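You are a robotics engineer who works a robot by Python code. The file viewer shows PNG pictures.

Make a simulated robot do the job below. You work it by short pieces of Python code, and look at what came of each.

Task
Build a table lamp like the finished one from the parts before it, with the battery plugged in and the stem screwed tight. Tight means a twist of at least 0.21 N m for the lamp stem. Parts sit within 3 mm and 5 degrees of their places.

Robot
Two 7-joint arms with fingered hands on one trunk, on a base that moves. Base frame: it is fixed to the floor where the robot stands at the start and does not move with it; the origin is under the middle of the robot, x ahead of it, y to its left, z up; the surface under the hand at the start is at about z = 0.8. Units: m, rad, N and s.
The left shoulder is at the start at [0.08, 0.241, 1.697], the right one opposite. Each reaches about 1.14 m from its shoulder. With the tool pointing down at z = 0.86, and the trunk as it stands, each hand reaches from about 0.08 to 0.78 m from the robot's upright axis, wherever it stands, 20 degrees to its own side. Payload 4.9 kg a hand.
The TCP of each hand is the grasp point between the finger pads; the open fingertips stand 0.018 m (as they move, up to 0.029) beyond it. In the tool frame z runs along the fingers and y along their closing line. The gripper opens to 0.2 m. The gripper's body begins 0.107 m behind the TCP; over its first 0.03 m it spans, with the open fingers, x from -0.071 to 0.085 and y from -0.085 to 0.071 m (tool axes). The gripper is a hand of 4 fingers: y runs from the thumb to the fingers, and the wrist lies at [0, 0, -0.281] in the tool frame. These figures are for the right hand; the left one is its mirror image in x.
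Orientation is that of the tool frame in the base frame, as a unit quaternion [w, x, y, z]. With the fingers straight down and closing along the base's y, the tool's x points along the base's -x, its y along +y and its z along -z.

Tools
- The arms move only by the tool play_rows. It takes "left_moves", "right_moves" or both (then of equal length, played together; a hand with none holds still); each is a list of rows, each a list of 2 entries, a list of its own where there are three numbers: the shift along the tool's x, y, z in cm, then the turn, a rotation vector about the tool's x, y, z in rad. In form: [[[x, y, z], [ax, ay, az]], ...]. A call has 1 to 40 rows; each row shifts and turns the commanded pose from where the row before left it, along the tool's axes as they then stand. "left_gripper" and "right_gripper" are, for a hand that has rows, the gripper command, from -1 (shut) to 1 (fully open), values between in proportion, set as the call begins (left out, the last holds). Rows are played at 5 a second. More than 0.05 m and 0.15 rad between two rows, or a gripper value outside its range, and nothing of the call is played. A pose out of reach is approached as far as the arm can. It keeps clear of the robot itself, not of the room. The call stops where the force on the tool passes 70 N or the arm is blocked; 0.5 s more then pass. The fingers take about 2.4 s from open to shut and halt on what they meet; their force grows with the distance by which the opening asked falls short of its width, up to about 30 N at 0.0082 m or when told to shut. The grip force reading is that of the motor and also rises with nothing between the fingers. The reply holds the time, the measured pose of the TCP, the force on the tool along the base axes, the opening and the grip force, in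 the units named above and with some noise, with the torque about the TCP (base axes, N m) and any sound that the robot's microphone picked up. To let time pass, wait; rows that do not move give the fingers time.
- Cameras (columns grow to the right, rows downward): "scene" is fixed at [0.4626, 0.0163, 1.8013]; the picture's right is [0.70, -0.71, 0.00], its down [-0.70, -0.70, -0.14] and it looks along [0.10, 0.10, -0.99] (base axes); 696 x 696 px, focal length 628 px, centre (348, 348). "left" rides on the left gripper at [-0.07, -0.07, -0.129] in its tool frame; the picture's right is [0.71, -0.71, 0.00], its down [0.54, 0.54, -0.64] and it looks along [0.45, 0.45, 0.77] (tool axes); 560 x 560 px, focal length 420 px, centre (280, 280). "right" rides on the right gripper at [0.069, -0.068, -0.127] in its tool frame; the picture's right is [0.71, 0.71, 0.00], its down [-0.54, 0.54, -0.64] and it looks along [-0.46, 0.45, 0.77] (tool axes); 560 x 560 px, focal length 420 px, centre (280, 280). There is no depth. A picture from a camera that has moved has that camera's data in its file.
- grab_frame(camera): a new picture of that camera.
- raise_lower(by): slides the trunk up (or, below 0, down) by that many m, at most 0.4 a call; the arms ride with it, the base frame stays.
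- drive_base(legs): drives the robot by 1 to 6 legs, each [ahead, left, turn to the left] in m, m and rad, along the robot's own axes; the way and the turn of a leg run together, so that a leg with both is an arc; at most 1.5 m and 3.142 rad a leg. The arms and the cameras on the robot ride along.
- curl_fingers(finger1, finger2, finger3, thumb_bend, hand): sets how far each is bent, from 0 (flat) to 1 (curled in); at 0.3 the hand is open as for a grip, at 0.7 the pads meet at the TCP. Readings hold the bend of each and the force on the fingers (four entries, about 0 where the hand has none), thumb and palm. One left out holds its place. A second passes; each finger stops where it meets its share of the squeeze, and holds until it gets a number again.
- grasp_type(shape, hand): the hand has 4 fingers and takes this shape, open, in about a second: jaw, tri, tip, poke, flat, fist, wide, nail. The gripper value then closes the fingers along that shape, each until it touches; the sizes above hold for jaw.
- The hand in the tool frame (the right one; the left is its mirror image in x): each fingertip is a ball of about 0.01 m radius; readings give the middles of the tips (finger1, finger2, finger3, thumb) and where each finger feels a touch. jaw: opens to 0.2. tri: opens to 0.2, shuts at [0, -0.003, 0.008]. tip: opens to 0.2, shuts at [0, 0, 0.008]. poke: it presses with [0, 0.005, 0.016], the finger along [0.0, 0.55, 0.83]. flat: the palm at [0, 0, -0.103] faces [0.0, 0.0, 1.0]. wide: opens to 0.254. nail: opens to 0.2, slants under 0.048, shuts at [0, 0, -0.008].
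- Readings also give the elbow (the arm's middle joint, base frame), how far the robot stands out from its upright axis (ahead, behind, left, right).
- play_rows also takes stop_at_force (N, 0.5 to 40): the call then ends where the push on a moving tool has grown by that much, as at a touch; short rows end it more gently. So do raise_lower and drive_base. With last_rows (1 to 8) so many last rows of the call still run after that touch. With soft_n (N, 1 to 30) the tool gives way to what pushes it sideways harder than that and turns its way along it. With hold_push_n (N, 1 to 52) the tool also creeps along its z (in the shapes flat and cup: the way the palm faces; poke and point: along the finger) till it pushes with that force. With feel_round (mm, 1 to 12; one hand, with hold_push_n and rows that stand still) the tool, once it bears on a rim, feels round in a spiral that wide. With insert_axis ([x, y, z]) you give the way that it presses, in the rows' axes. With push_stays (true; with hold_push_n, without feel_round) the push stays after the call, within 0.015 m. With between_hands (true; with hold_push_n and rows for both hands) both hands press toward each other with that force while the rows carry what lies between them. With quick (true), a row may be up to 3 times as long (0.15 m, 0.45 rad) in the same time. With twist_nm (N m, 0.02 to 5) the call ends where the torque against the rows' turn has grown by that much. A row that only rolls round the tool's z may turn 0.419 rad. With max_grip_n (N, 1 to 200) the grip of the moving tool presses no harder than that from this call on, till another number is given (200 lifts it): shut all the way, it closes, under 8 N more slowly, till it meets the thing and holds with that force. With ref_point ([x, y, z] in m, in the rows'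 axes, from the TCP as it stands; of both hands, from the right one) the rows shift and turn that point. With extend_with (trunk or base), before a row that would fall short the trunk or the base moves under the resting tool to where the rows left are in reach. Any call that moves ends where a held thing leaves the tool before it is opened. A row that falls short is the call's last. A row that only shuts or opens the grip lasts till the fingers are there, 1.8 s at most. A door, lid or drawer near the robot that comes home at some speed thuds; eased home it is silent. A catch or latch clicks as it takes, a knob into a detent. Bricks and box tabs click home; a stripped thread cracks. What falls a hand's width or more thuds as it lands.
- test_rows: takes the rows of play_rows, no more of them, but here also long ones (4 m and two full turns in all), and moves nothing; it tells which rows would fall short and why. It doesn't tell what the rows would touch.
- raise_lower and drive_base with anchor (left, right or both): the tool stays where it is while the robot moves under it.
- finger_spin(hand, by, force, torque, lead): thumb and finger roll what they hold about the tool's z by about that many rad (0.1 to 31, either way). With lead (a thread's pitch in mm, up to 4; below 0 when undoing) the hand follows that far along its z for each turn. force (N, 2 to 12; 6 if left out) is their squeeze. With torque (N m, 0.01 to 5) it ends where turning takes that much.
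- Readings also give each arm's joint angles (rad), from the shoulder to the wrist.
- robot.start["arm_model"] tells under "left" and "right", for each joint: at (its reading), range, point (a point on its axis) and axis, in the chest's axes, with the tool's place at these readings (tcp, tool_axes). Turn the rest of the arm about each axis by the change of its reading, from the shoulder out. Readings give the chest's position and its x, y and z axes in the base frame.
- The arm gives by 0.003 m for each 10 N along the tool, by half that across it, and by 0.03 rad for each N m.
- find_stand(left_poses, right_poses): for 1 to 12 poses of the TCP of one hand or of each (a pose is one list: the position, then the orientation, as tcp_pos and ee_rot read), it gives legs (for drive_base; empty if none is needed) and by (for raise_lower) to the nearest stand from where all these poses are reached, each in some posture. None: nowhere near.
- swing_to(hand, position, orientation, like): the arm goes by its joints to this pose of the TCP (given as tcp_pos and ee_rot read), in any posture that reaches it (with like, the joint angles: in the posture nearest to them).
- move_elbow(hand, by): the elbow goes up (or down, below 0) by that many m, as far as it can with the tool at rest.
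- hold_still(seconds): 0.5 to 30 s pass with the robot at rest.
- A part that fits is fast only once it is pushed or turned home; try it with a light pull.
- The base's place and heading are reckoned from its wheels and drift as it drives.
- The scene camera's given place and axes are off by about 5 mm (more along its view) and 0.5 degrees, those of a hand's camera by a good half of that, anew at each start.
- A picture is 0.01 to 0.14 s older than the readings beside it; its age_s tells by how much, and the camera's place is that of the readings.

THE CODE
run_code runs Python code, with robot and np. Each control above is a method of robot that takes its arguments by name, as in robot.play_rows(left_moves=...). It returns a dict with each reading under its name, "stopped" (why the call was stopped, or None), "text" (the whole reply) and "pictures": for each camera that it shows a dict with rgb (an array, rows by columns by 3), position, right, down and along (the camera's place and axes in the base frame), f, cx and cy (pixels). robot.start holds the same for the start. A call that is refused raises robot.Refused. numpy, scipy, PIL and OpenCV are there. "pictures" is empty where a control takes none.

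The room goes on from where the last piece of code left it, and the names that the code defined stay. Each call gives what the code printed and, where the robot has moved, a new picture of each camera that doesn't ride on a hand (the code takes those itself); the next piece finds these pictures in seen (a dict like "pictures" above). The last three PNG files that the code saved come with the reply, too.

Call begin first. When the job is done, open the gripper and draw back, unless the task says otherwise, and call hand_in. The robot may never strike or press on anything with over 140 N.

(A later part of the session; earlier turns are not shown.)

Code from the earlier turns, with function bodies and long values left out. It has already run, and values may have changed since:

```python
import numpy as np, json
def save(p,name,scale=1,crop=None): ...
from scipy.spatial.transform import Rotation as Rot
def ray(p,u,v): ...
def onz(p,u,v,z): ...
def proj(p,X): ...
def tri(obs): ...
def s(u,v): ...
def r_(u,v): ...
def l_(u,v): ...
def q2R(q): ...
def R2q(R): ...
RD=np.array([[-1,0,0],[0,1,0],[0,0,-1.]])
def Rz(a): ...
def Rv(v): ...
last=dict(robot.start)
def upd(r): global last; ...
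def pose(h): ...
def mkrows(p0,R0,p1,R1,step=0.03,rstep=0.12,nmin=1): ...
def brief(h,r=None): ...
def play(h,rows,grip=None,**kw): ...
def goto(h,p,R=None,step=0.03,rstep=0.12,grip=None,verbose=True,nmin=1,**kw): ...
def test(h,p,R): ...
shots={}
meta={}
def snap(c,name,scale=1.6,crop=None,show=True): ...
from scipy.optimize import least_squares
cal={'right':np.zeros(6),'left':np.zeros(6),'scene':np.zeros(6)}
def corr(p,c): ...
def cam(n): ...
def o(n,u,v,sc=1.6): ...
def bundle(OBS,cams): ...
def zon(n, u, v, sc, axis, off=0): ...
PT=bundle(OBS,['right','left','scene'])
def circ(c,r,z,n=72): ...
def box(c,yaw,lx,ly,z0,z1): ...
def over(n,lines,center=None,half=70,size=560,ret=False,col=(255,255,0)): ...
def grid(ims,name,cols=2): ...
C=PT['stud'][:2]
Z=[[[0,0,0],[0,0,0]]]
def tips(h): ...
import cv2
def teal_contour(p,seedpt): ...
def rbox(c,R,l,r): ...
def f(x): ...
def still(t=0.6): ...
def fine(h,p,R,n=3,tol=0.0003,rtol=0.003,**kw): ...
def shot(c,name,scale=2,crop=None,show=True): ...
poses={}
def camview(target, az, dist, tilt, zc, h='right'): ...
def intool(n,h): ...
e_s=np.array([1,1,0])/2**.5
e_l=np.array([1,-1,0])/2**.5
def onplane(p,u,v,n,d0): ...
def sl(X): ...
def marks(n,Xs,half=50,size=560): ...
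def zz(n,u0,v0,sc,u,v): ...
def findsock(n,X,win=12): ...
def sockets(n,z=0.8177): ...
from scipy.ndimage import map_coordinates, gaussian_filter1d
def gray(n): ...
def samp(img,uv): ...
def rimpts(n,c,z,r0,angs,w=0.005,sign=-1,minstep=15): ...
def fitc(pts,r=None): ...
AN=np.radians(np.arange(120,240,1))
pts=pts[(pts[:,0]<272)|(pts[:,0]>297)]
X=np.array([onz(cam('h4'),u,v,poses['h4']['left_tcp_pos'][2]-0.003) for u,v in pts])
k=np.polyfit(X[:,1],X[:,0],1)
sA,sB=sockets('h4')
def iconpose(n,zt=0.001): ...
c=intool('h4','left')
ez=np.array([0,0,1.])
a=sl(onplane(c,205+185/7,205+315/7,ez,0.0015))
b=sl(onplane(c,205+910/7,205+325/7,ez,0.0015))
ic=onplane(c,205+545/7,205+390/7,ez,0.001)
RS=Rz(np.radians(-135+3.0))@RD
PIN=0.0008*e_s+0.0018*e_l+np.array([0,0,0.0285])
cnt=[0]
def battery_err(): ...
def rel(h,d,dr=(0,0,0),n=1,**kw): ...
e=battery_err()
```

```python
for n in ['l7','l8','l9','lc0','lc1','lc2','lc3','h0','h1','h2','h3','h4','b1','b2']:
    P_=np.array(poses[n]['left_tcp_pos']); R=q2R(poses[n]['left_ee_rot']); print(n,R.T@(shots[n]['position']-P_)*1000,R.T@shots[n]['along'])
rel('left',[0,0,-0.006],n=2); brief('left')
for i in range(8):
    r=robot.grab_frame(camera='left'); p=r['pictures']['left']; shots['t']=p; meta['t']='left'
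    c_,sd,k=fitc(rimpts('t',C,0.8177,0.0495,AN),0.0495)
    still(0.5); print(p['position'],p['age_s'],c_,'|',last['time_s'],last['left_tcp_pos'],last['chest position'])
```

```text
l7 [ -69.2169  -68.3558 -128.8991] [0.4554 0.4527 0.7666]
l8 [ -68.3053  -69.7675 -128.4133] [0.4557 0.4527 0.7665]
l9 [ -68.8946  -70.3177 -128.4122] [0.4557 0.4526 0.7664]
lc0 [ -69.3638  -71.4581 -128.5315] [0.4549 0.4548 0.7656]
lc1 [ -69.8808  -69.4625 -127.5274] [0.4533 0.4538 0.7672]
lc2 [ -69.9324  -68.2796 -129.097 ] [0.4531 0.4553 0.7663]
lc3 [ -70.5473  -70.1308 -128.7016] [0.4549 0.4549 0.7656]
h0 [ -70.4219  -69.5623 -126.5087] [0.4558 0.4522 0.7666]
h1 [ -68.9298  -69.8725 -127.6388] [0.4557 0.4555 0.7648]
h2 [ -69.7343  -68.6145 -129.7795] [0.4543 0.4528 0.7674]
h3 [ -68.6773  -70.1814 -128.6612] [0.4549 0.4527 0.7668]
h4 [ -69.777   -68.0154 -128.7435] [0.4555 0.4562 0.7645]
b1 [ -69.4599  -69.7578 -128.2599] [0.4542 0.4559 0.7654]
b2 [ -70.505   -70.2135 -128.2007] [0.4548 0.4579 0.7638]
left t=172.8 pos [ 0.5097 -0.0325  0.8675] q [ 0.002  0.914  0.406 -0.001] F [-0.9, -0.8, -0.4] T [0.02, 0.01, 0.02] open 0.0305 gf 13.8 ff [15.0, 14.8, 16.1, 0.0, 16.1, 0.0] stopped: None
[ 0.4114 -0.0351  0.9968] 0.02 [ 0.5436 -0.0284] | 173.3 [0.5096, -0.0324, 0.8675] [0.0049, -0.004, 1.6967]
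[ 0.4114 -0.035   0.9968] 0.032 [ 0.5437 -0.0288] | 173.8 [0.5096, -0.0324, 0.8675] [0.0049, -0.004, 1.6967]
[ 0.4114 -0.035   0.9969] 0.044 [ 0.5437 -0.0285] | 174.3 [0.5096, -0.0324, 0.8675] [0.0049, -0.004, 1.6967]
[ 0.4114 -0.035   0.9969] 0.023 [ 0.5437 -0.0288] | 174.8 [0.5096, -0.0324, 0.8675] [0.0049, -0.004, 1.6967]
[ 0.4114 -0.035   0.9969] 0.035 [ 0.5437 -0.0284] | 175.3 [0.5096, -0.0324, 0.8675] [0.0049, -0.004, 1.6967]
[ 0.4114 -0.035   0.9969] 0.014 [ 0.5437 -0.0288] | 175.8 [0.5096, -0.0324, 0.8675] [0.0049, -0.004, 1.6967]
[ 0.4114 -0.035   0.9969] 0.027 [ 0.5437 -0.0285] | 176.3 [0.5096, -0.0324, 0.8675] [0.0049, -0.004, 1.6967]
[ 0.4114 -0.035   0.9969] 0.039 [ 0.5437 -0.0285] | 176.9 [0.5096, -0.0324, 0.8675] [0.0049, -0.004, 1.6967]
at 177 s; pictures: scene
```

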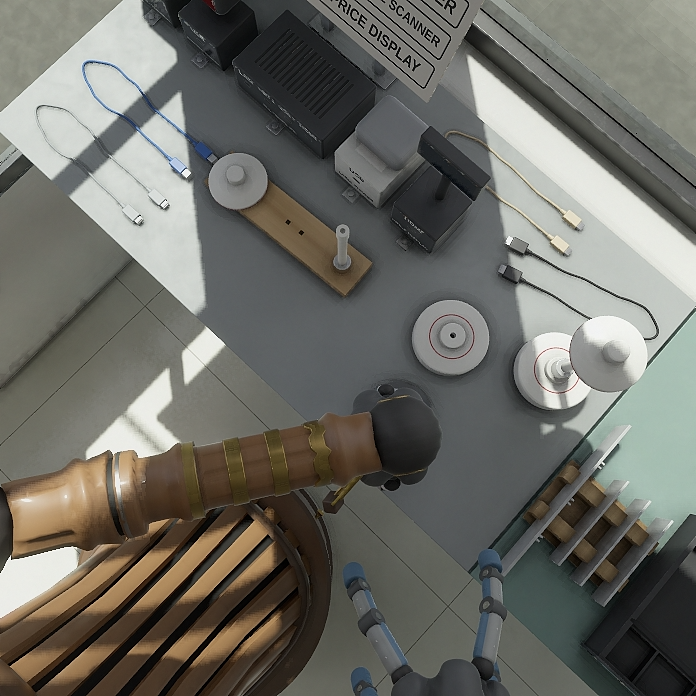

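```python
def meancam(h):
    ns=[n for n in poses if meta[n]==h]; Ps=[];Cs=[]
    for n in ns:
        P_=np.array(poses[n][h+'_tcp_pos']); R=q2R(poses[n][h+'_ee_rot']); p=shots[n]
        Ps.append(R.T@(p['position']-P_)); Cs.append(R.T@np.stack([p['right'],p['down'],p['along']],1))
    C_=np.mean(Cs,0); return dict(position=np.mean(Ps,0),right=C_[:,0],down=C_[:,1],along=C_[:,2],f=420.4,cx=280.,cy=280.)
CT={'left':meancam('left')}; print(CT)
def camat(h,p0,R0):
    c=corr(CT[h],cal[h]); return dict(c,position=p0+R0@c['position'],right=R0@c['right'],down=R0@c['down'],along=R0@c['along'])
fixed={}
def cam(n): return fixed[n] if n in fixed else corr(shots[n],cal[meta[n]])
ct=camat('left',np.zeros(3),np.eye(3))
ic=onplane(ct,205+545/7,205+390/7,ez,0.001); print('icon',sl(ic))
PIN=0.0008*e_s+(ic@e_l)*e_l+np.array([0,0,0.0285])
def battery_err():
    cnt[0]+=1; n='b%d'%cnt[0]; shot('left',n,show=False)
    p0,R0=pose('left'); p1=shots[n]['position']-R0@CT['left']['position']; p0=(p0+p1)/2
    fixed[n]=camat('left',p0,RS)
    c_,sd,k=fitc(rimpts(n,C,0.8177,0.0495,np.radians(np.arange(148,212,1.))),0.0495)
    pin=p0+RS@PIN
    e=c_+np.array([-0.0329,-0.0011])-pin[:2]
    print(n,'rim',c_,round(sd,5),k,'err mm',e*1000,'pin z',round(pin[2],4),'rot',np.degrees(Rot.from_matrix(R0@RS.T).as_rotvec()),last['left_mean force'])
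    return e
e=battery_err()
rel('left',[e[0],e[1],-0.015],n=5,stop_at_force=3); brief('left'); e=battery_err()
snap('left','l10',2); snap('right','rc4',10,(250,150,330,230))
```

```text
{'left': {'position': array([-0.0696, -0.0696, -0.1283]), 'right': array([ 0.7068, -0.7074, -0.0004]), 'down': array([ 0.5417,  0.5416, -0.6429]), 'along': array([0.455 , 0.4542, 0.766 ]), 'f': 420.4, 'cx': 280.0, 'cy': 280.0}}
icon [1.2326 0.5124 1.    ]
b3 rim [ 0.5433 -0.0276] 0.00014 45 err mm [-0.0537  2.2705] pin z 0.8395 rot [-0.2559  0.0115 -0.0983] [-0.08, 0.14, -0.55]
left t=179.0 pos [ 0.5101 -0.0305  0.8529] q [ 0.     0.914  0.406 -0.002] F [0.2, -0.4, -1.3] T [-0.01, 0.01, -0.02] open 0.0305 gf 13.9 ff [15.0, 14.8, 16.1, 0.1, 16.1, 0.0] stopped: None
b4 rim [ 0.5433 -0.0267] 0.00073 27 err mm [-0.9039  2.0179] pin z 0.8243 rot [-0.0932  0.2093 -0.0983] [0.12, 0.12, -0.57]
at 180 s; pictures: scene, l10.png, rc4.png
```

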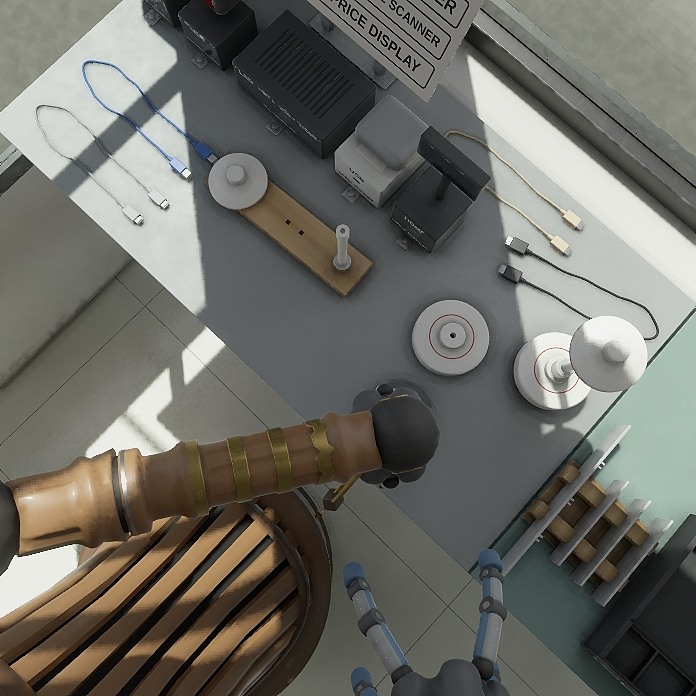

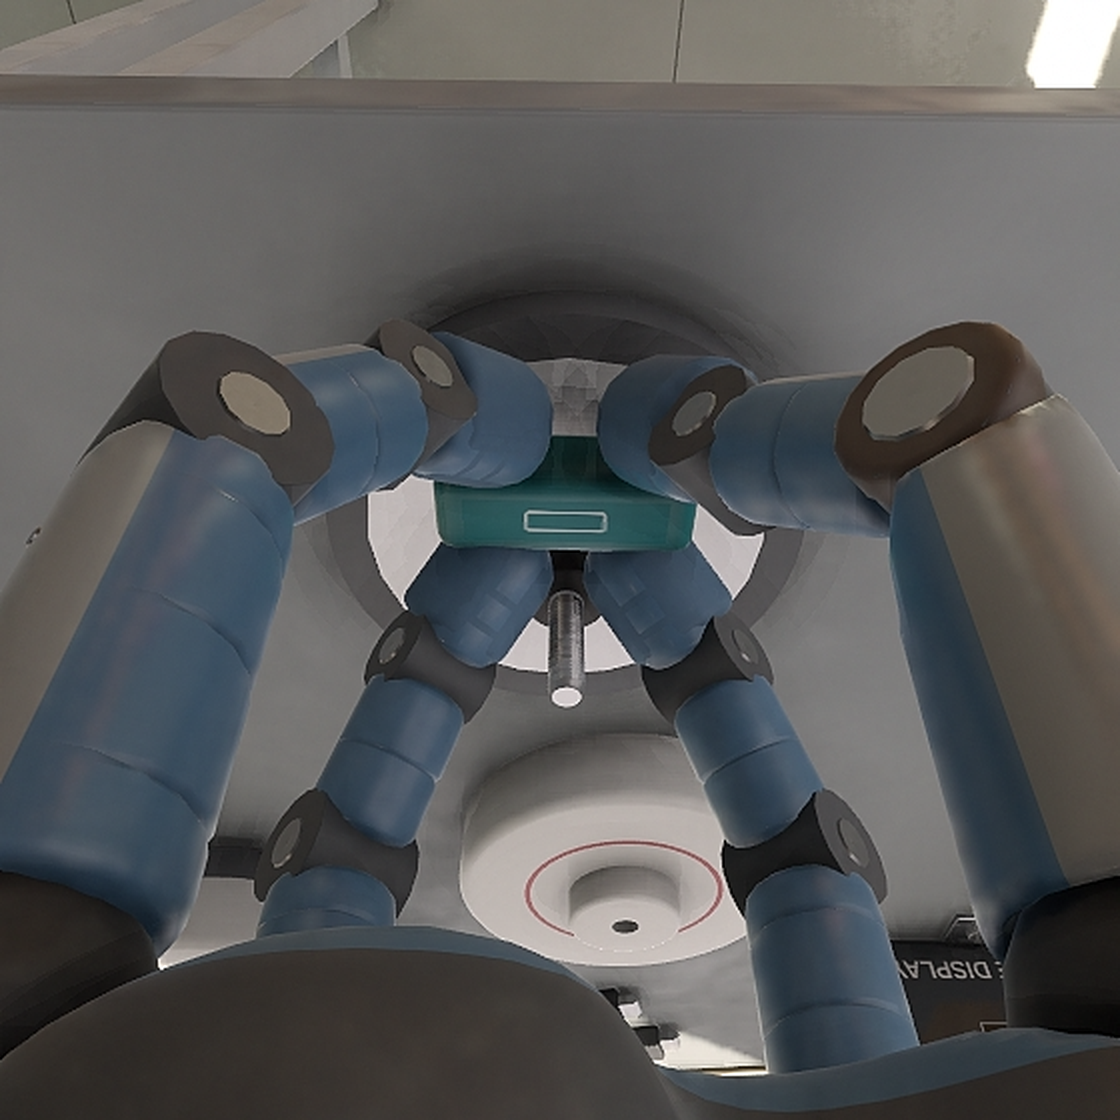

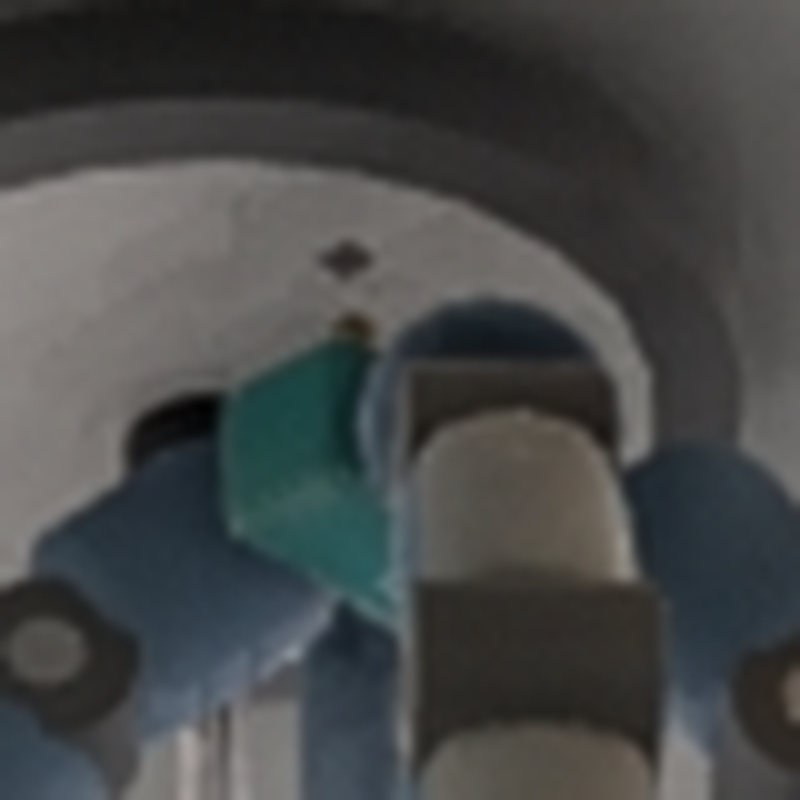

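```python
def rimfit(n,c0=None,z=0.8177,show=False):
    pts=rimpts(n,C if c0 is None else c0,z,0.0495,np.radians(np.arange(0,360,1.)),w=0.004,minstep=25)
    x=np.r_[C if c0 is None else c0,0.0495]
    for th in [0.002,0.001,0.0005,0.0005]:
        if th==0.002: q=pts
        s_=least_squares(lambda x:np.linalg.norm(q-x[:2],axis=1)-x[2],x,loss='cauchy',f_scale=0.0003,x_scale=0.001); x=s_.x
        q=pts[np.abs(np.linalg.norm(pts-x[:2],axis=1)-x[2])<th]
    cp=cam(n)['position']; k=0.0495/x[2]
    X=cp+(np.r_[x[:2],z]-cp)*k
    return x,X,len(q)
for n in ['b3','b4']:
    x,X,k=rimfit(n); p0=fixed[n]['position']-RS@ct['position']; pin=p0+RS@PIN
    print(n,x,X,k,'err',(x[:2]+[-0.0329,-0.0011]-pin[:2])*1000,(X+[-0.0329,-0.0011,0]-pin)*1000)
print('stud',onz(cam('b4'),566.5/2,697/2,X[2]+0.0517))
cr=cam('rc4')
def azi(c,u,v):
    oo,d=ray(c,u,v); return np.arctan2(d[1],d[0]),d[2]/np.linalg.norm(d[:2])
a1,t1=azi(cr,250+34.6,150+25.9); a2,t2=azi(cr,250+35.4,150+32.4); D=np.linalg.norm(PT['A'][:2]-cr['position'][:2])
print(np.degrees(a1),'pin left of hole by',(a2-a1)*D*1000,'above',(t2-t1)*D*1000)
```

```text
b3 [ 0.5433 -0.0274  0.0496] [ 0.5431 -0.0274  0.818 ] 115 err [0.024  2.4255] [ -0.2139   2.4092 -21.4816]
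b4 [ 0.5433 -0.028   0.0495] [ 0.5433 -0.028   0.8177] 124 err [-0.8758  0.7213] [-0.8645  0.7219 -6.6084]
stud [ 0.5435 -0.028   0.8694]
51.196192822123734 pin left of hole by 0.6050667593017373 above 8.230821818237665
at 180 s; pictures: none, as the robot has not moved
```

```python
rel('left',[0.0007,0.0005,-0.002],n=2)
r=play('left',[[[0,0,0.1],[0,0,0]]]*14,stop_at_force=4); brief('left')
shot('left','b5',show=False); brief('left'); print(last['left_mean force'])
fixed['b5']=camat('left',pose('left')[0],RS); x,X,k=rimfit('b5'); print((X+[-0.0329,-0.0011,0]-pose('left')[0]-RS@PIN)*1000)
save(shots['b5'],'l10.png',4,(150,130,410,390)); snap('right','rc4',10,(250,150,330,230))
print([l for l in r['text'].split('\n') if 'sound' in l or 'hear' in l], r.keys())
```

```text
left t=183.2 pos [ 0.511  -0.029   0.8426] q [ 0.     0.914  0.407 -0.001] F [1.4, 1.2, -1.1] T [0.02, -0.02, 0.06] open 0.0304 gf 14.0 ff [14.1, 15.8, 16.3, 0.1, 16.7, 0.0] stopped: stopped in row 11 (left hand): the force on the tool changed by as much as was asked; the commanded pose now lies on the row's line, as far along as the tool got
left t=183.8 pos [ 0.5108 -0.0291  0.8427] q [ 0.001  0.914  0.407 -0.001] F [3.1, 0.9, -1.4] T [0.03, -0.08, 0.04] open 0.0306 gf 14.0 ff [13.7, 15.9, 16.5, 0.0, 15.7, 0.1] stopped: None
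[1.99, 0.78, -0.81]
[-1.3162  0.5295  3.6053]
[] dict_keys(['stopped', 'text', 'time_s', 'left_tcp_pos', 'left_ee_rot', 'left_contact_force', 'left_ft_torque', 'left_opening', 'left_gripper_force', 'left_shape', 'left_bend', 'left_finger forces', 'left_fingertips', 'left_touch', 'left_joint angles', 'left_elbow', 'right_tcp_pos', 'right_ee_rot', 'right_contact_force', 'right_ft_torque', 'right_opening', 'right_gripper_force', 'right_shape', 'right_bend', 'right_finger forces', 'right_fingertips', 'right_joint angles', 'right_elbow', "left joints allow a turn about the tool's z of", 'trunk travel left (down, up)', 'robot x, y, heading', 'stands out', 'chest position', 'chest axes', 'stopped in row 11 (left hand)', 'pictures'])
at 184 s; pictures: scene, l10.png, rc4.png
```

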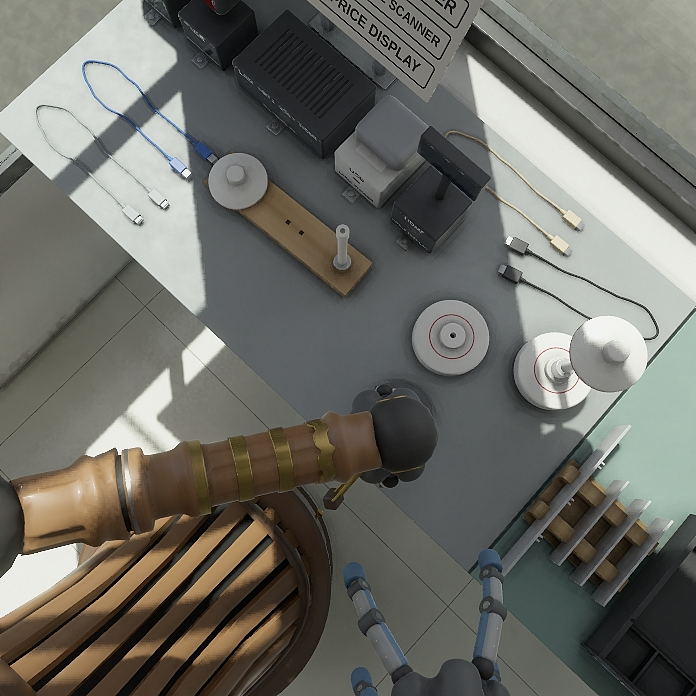

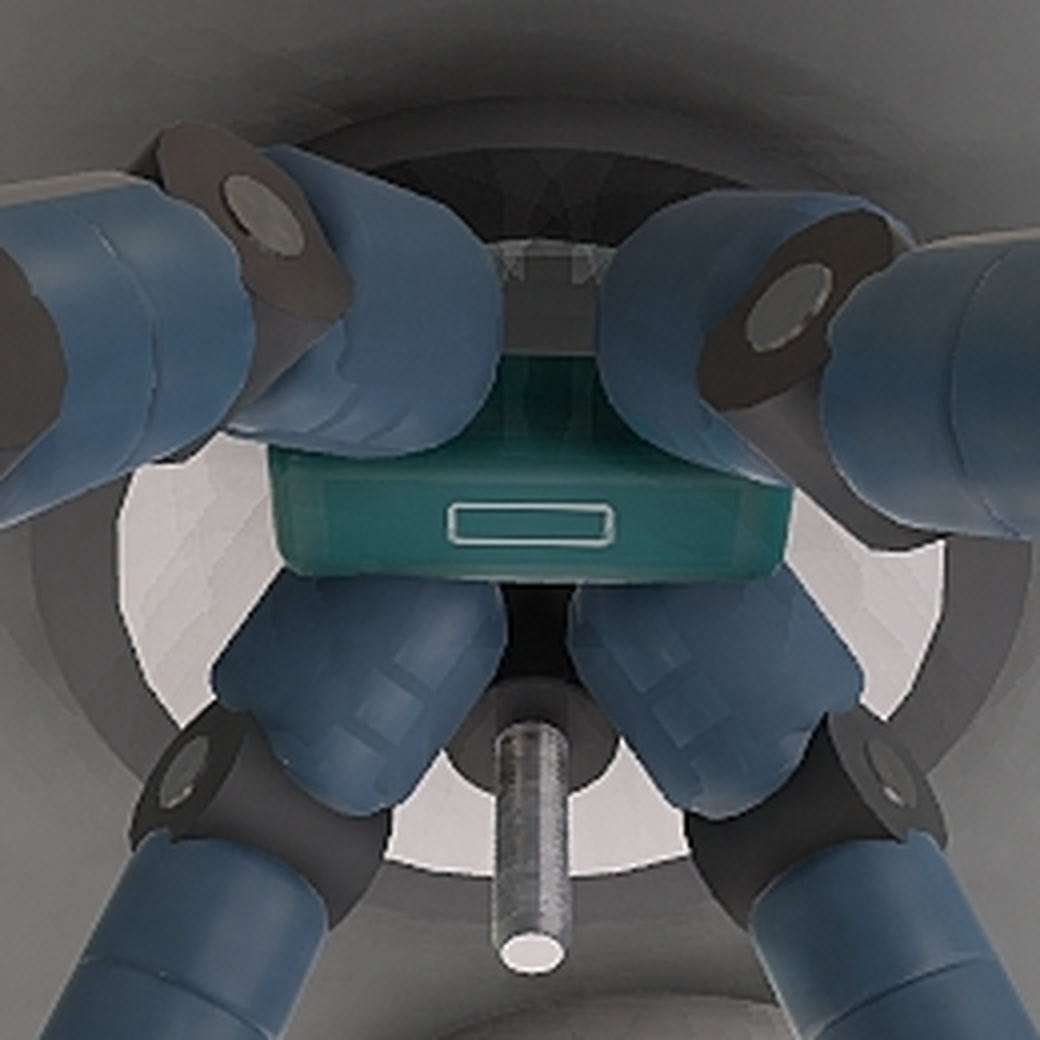

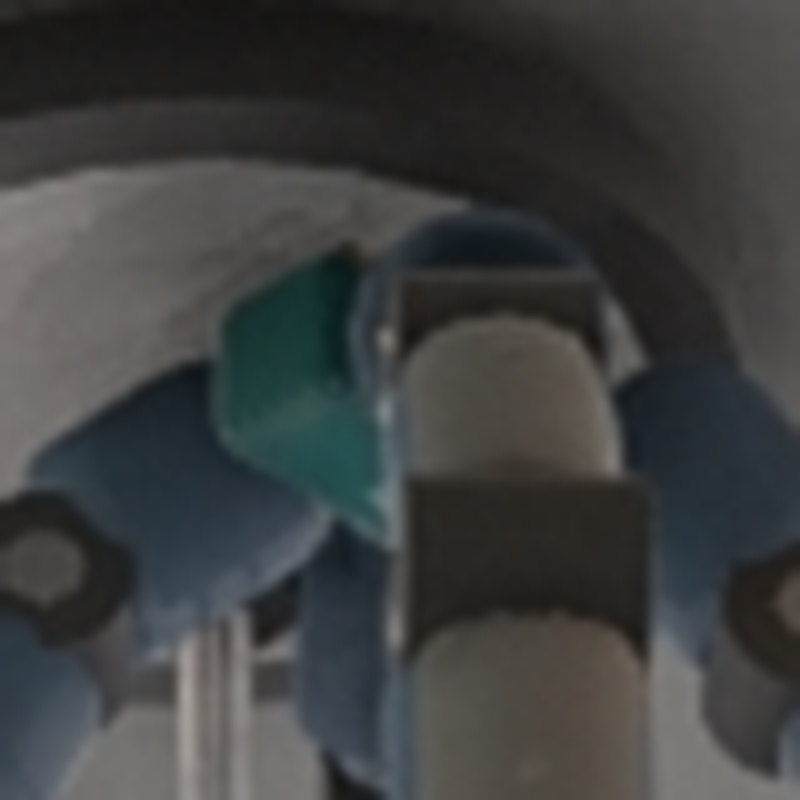

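```python
rel('left',[0.0003,0.0001,0]); still(); print(last['left_mean force'])
for i in range(8):
    r=play('left',[[[0,0,0.1],[0,0,0]]],stop_at_force=12); 
    ex=[k for k in r if k not in robot.start and 'left_' not in k and 'right_' not in k]
    still(0.5); print(last['left_tcp_pos'],last['left_mean force'],last['left_ft_torque'],last['left_finger forces'],r['stopped'],ex)
    if last['left_mean force'][2]>12: break
shot('left','b6',show=False)
fixed['b6']=camat('left',pose('left')[0],RS); x,X,k=rimfit('b6'); print((X+[-0.0329,-0.0011,0]-pose('left')[0]-RS@PIN)*1000)
save(shots['b6'],'l10.png',4,(150,130,410,390)); snap('right','rc4',10,(250,150,330,230))
```

```text
[2.27, 1.0, -0.77]
[0.5111, -0.0291, 0.8426] [0.6, 0.82, 1.86] [0.03, -0.06, 0.07] [14.5, 15.6, 16.3, 0.0, 16.4, 0.1] None ["left joints allow a turn about the tool's z of"]
[0.5111, -0.0289, 0.8421] [0.92, -0.48, 3.04] [-0.03, -0.01, 0.04] [14.5, 15.9, 16.4, 0.0, 16.8, 0.0] None ["left joints allow a turn about the tool's z of"]
[0.5105, -0.0301, 0.8416] [1.05, -0.68, 3.37] [0.01, -0.04, 0.06] [14.5, 15.9, 16.3, 0.0, 16.6, 0.2] None ["left joints allow a turn about the tool's z of"]
[0.5104, -0.0292, 0.8405] [0.52, -0.42, 4.82] [-0.05, -0.04, 0.04] [14.6, 16.0, 16.2, 0.0, 16.7, 0.0] None ["left joints allow a turn about the tool's z of"]
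[0.5104, -0.029, 0.8394] [-0.78, 0.71, 6.0] [0.03, 0.04, 0.01] [14.9, 15.8, 16.2, 0.0, 17.4, 0.1] None ["left joints allow a turn about the tool's z of"]
[0.5103, -0.0289, 0.8392] [-0.23, 0.17, 6.26] [-0.03, -0.01, 0.07] [14.8, 16.0, 16.2, 0.0, 17.3, 0.1] None ["left joints allow a turn about the tool's z of"]
[0.5105, -0.0307, 0.8375] [-0.12, 0.05, 5.49] [0.02, -0.02, 0.08] [15.0, 15.5, 16.0, 0.0, 17.0, 0.0] None ["left joints allow a turn about the tool's z of"]
[0.5116, -0.0305, 0.8368] [0.34, -0.35, 5.19] [-0.01, -0.03, 0.05] [14.7, 16.0, 16.3, 0.1, 17.3, 0.0] None ["left joints allow a turn about the tool's z of", 'heard']
[-1.8251  0.1856  9.9406]
at 195 s; pictures: scene, l10.png, rc4.png
```

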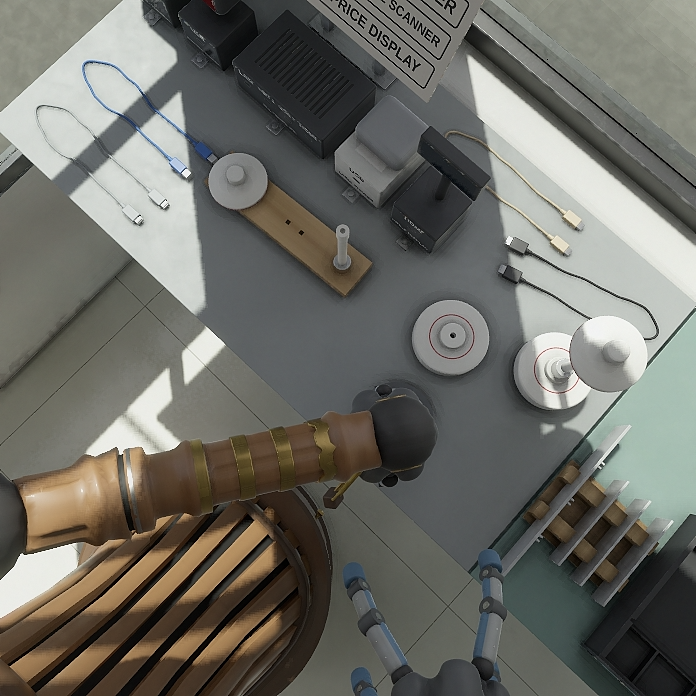

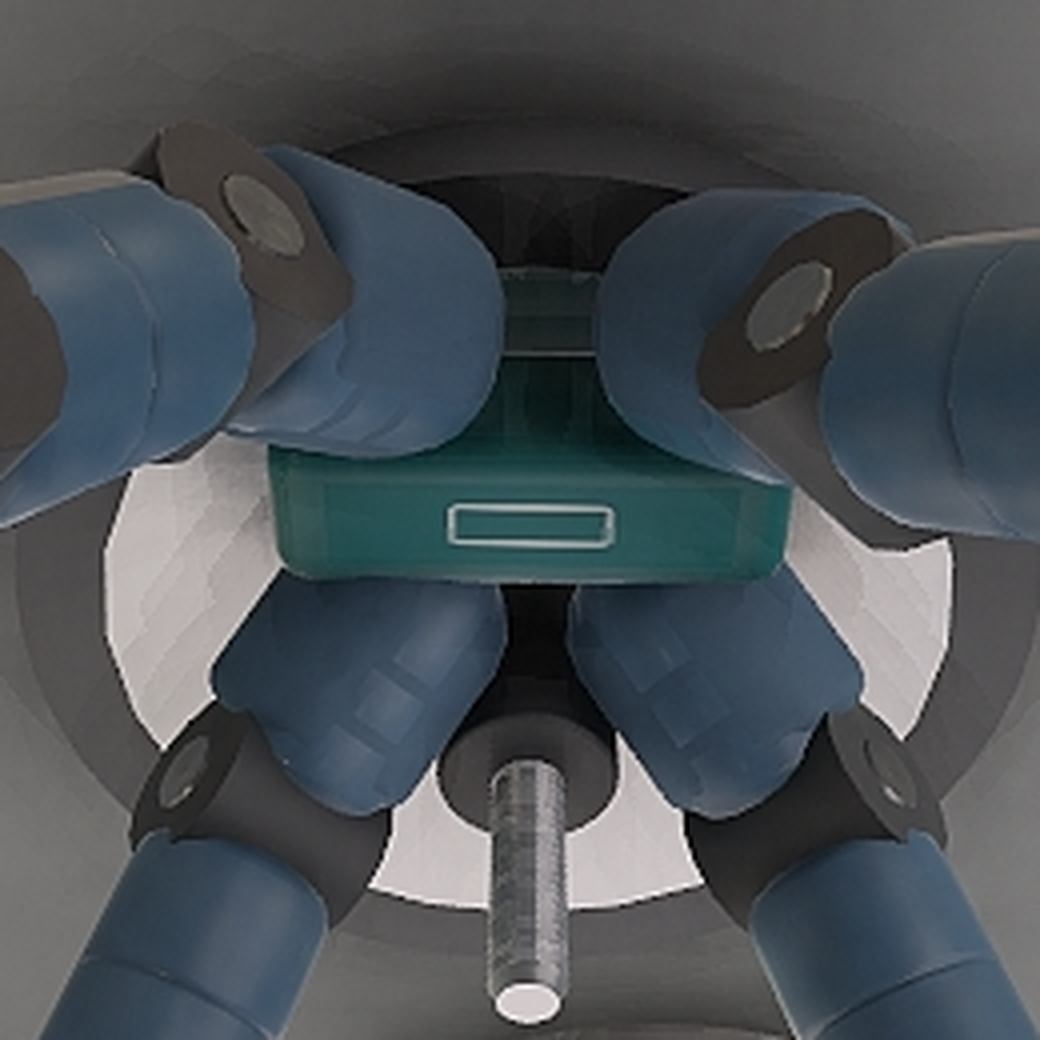

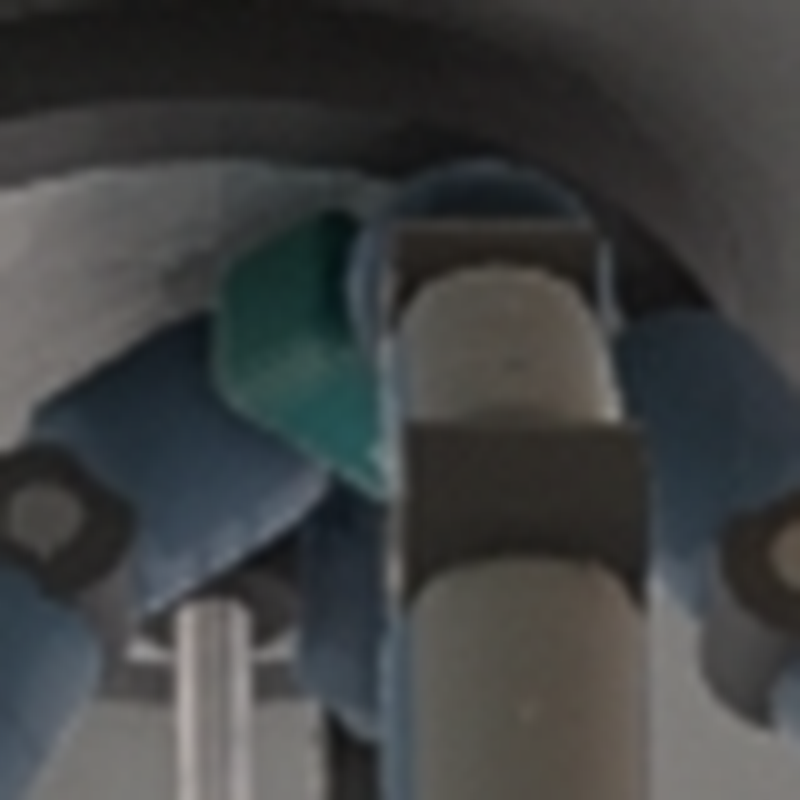

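```python
print(r['heard'])
HEARD=[]
def upd(r):
    global last
    if 'left_tcp_pos' in r: last=r
    if r.get('heard'): HEARD.append((r['time_s'],r['heard'])); print('HEARD',r['heard'])
    return r
for i in range(6):
    r=play('left',[[[0,0,0.1],[0,0,0]]],stop_at_force=12)
    still(0.5); print(last['left_tcp_pos'],last['left_mean force'],last['left_ft_torque'],last['left_finger forces'],r['stopped'])
    if last['left_mean force'][2]>14: break
shot('left','b7',show=False)
fixed['b7']=camat('left',pose('left')[0],RS); x,X,k=rimfit('b7'); print((X+[-0.0329,-0.0011,0]-pose('left')[0]-RS@PIN)*1000)
print(last['left_touch'])
save(shots['b7'],'l10.png',4,(150,130,410,390))
```

```text
snap
[0.5103, -0.0292, 0.8354] [-0.64, 0.96, 6.16] [-0.03, -0.02, 0.05] [15.2, 15.5, 15.9, 0.1, 17.3, 0.0] None
[0.5103, -0.0292, 0.8353] [-0.86, 1.08, 8.46] [-0.02, -0.03, 0.05] [15.5, 15.6, 15.9, 0.0, 17.3, 0.0] None
[0.5102, -0.0292, 0.8352] [-1.01, 0.29, 10.25] [0.01, -0.04, 0.06] [15.5, 16.1, 16.3, 0.1, 18.0, 0.0] None
[0.5117, -0.0302, 0.8347] [-4.18, 0.36, 13.36] [-0.03, -0.06, 0.05] [17.1, 15.7, 16.1, 0.0, 18.9, 0.0] None
[0.5117, -0.0302, 0.8346] [-4.22, -0.48, 15.91] [-0.03, -0.01, 0.08] [17.0, 15.8, 16.6, 0.0, 19.1, 0.1] None
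[-1.9199  0.29   11.4222]
[[-0.0155, 0.0034, 0.006], [-0.0032, 0.0162, 0.0073], [0.0169, -0.0029, 0.0052], [0.0048, -0.0169, 0.0067]]
at 202 s; pictures: scene, l10.png
```

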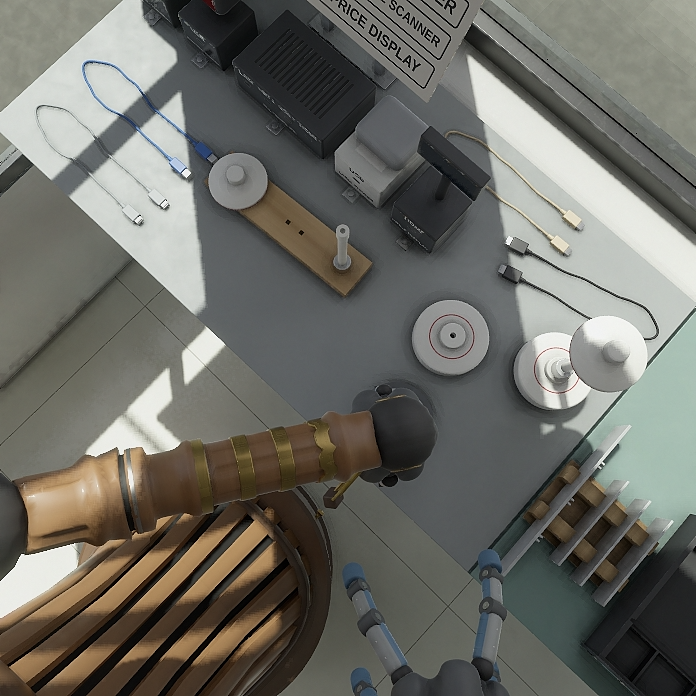

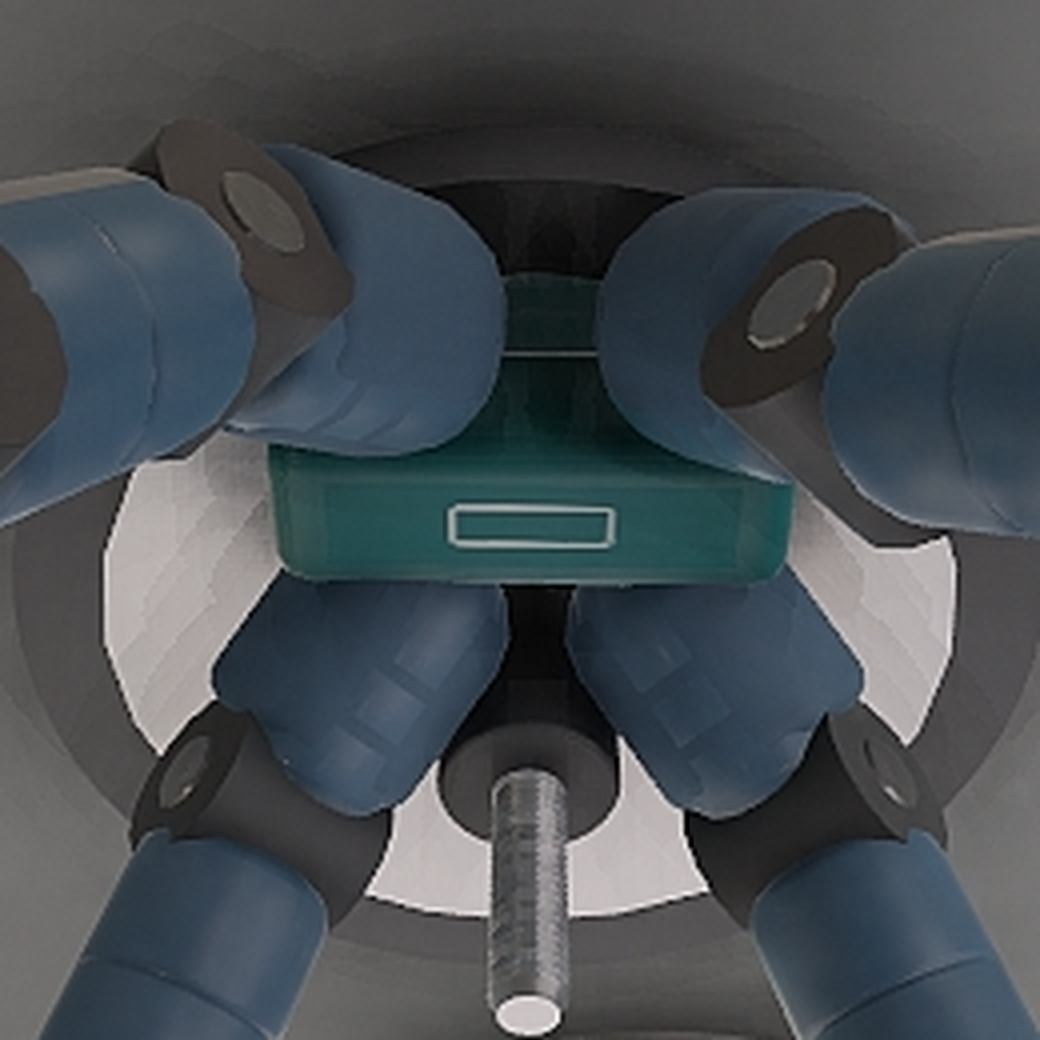

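```python
play('left',[[[0,0,-0.1],[0,0,0]]]*5); still(); print(last['left_tcp_pos'],last['left_mean force'])
play('left',Z*6,-0.5); still(); brief('left'); print(last['left_mean force'])
play('left',[[[0,0,-0.5],[0,0,0]]]*6,stop_at_force=5); brief('left')
play('left',[[[0,0,-1.5],[0,0,0]]]*3); 
play('left',Z*6,0.3)
shot('left','b8'); shot('right','rc5',8,(220,120,340,240))
```

```text
[0.5113, -0.0299, 0.835] [-0.16, -2.72, 2.0]
left t=207.3 pos [ 0.5106 -0.029   0.8356] q [ 0.     0.914  0.406 -0.002] F [-0.4, -0.8, -0.9] T [0.0, -0.04, -0.01] open 0.0506 gf 0.1 ff [0.1, 0.0, 0.0, 0.1, 0.1, 0.1] stopped: None
[0.18, 0.01, 0.0]
left t=208.9 pos [ 0.5112 -0.0293  0.865 ] q [ 0.     0.914  0.406 -0.002] F [-0.3, 0.1, -0.5] T [-0.02, 0.0, -0.03] open 0.0511 gf 0.0 ff [0.1, 0.0, 0.0, 0.1, 0.0, 0.1] stopped: None
at 213 s; pictures: scene, b8.png, rc5.png
```

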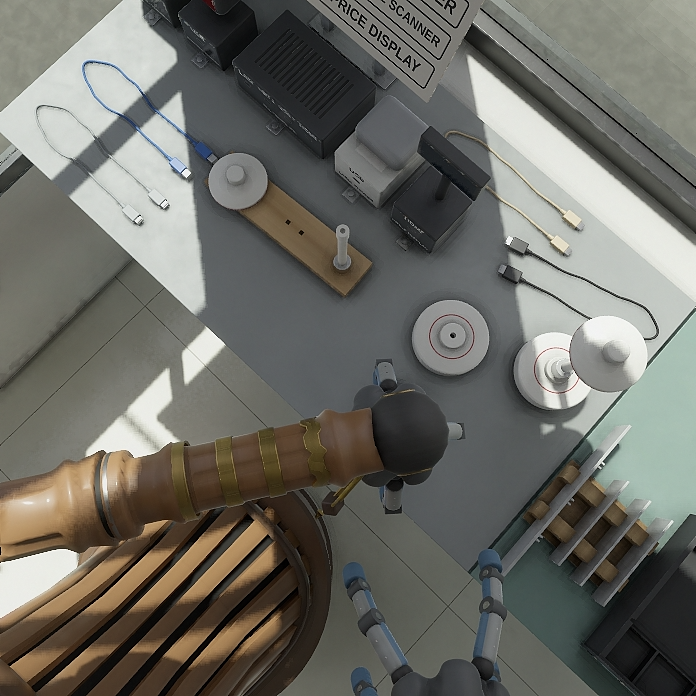

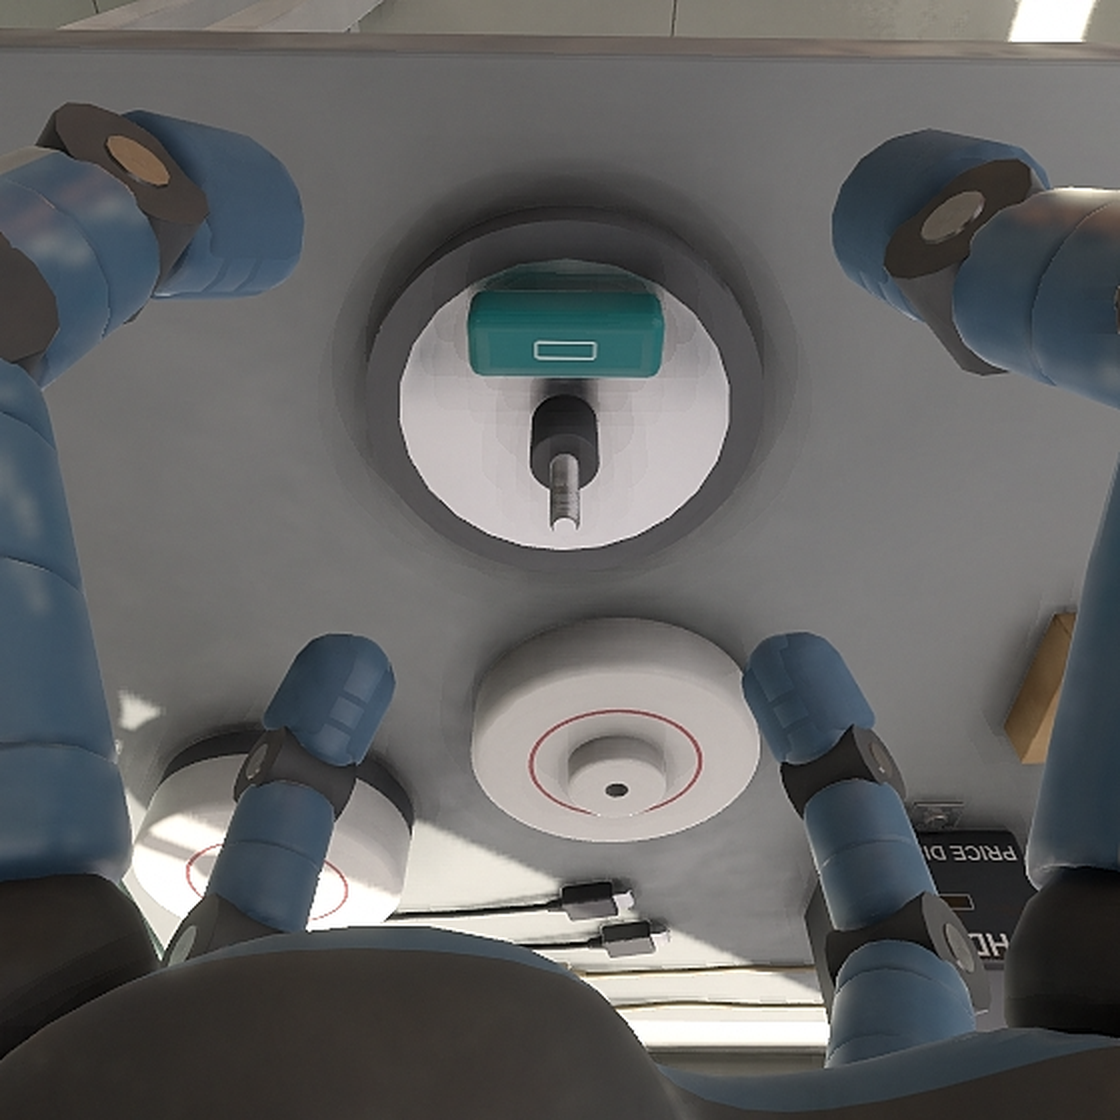

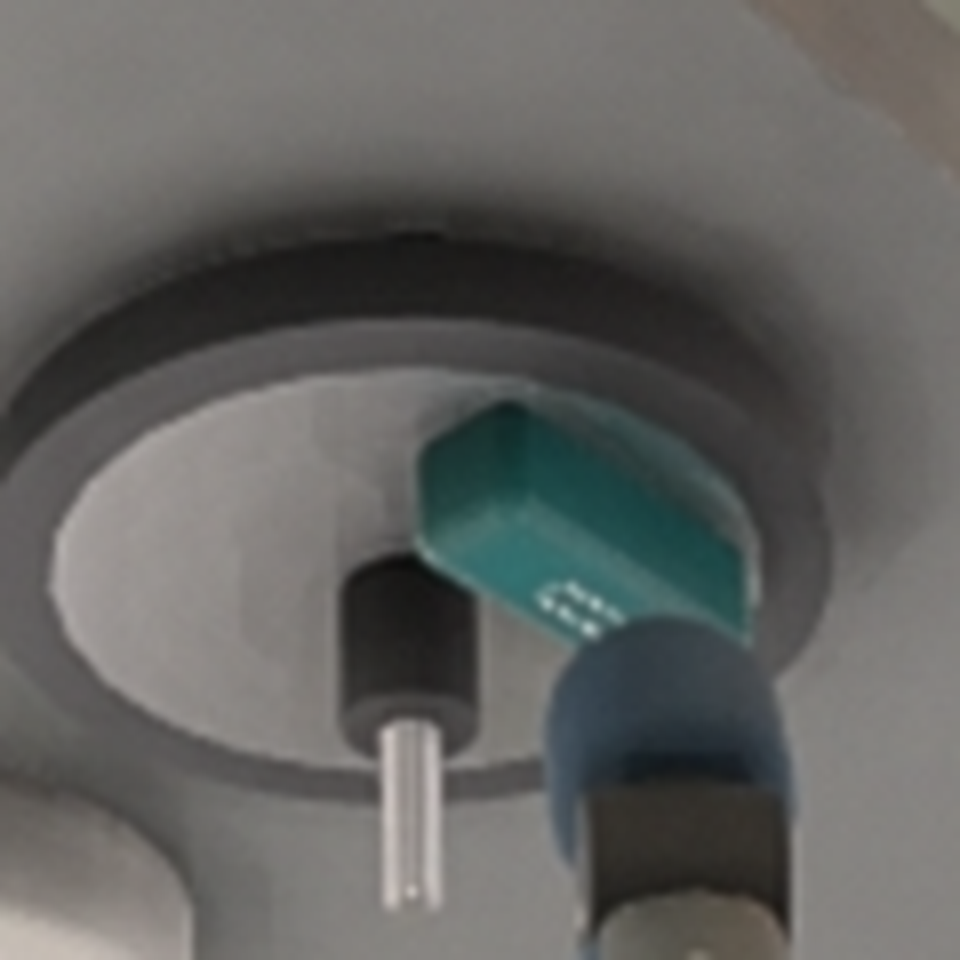

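```python
RC=Rz(np.radians(-135+26))@RD
print(test('left',[0.70,-0.0014,0.82],RC))
upd(robot.raise_lower(by=0.0)) if False else None
goto('left',[0.53,-0.02,0.93],RC)
print(test('left',[0.70,-0.0014,0.82],RC))
```

```text
left hand would fall short: row 5 (row 5: the arm is stretched; short by 0.033 m and 0.052 rad; the last pose is in reach with the trunk moved by -0.15 m; with extend_with the robot looks for a place from which the rows are in reach)
left fingertips at the last pose, as now bent (base frame): [[0.676, -0.072, 0.813], [0.771, -0.025, 0.813], [0.725, 0.07, 0.813], [0.631, 0.023, 0.813]]
left t=214.6 pos [ 0.5297 -0.0203  0.93  ] q [-0.001  0.814  0.581  0.   ] F [0.6, 0.2, 0.0] T [0.0, -0.03, -0.01] open 0.1297 gf 0.1 ff [0.1, 0.0, 0.1, 0.0, 0.0, 0.0] stopped: None
left hand would fall short: row 5 (row 5: the arm is stretched; short by 0.031 m and 0.0 rad; the last pose is in reach with the trunk moved by -0.15 m; with extend_with the robot looks for a place from which the rows are in reach)
left fingertips at the last pose, as now bent (base frame): [[0.677, -0.072, 0.813], [0.771, -0.026, 0.813], [0.726, 0.069, 0.813], [0.631, 0.023, 0.813]]
at 215 s; pictures: scene
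```

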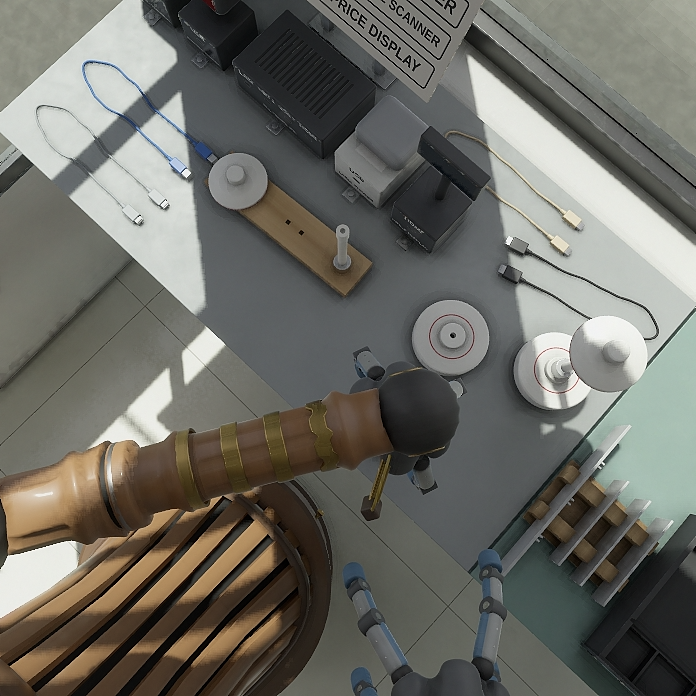

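```python
r=upd(robot.raise_lower(by=-0.15,anchor='left')); brief('left'); brief('right')
print(test('left',[0.70,-0.0014,0.82],RC))
play('left',Z*3,0.5)
goto('left',[0.70,-0.0014,0.90],RC)
shot('left','c0'); shot('right','rc6',2)
```

```text
left t=217.6 pos [ 0.5297 -0.0198  0.9304] q [-0.001  0.815  0.579  0.001] F [-0.5, -0.2, -0.5] T [-0.03, -0.02, 0.01] open 0.1297 gf 0.0 ff [0.0, 0.0, 0.1, 0.0, 0.0, 0.1] stopped: None
right t=217.6 pos [ 0.3768 -0.2132  0.8635] q [ 0.157 -0.039  0.97   0.184] F [-0.3, 0.1, 0.3] T [0.03, 0.03, 0.02] open 0.1999 gf 0.2 ff [0.0, 0.0, 0.0, 0.0, 0.0, 0.0] stopped: None
every row is in reach
left fingertips at the last pose, as now bent (base frame): [[0.677, -0.072, 0.813], [0.771, -0.025, 0.813], [0.725, 0.07, 0.812], [0.631, 0.023, 0.812]]
left t=220.4 pos [ 0.7005 -0.0003  0.8991] q [-0.003  0.813  0.583 -0.004] F [0.8, -0.4, 0.1] T [-0.02, -0.03, 0.01] open 0.1482 gf 0.1 ff [0.0, 0.0, 0.1, 0.0, 0.0, 0.0] stopped: None
at 222 s; pictures: scene, c0.png, rc6.png
```

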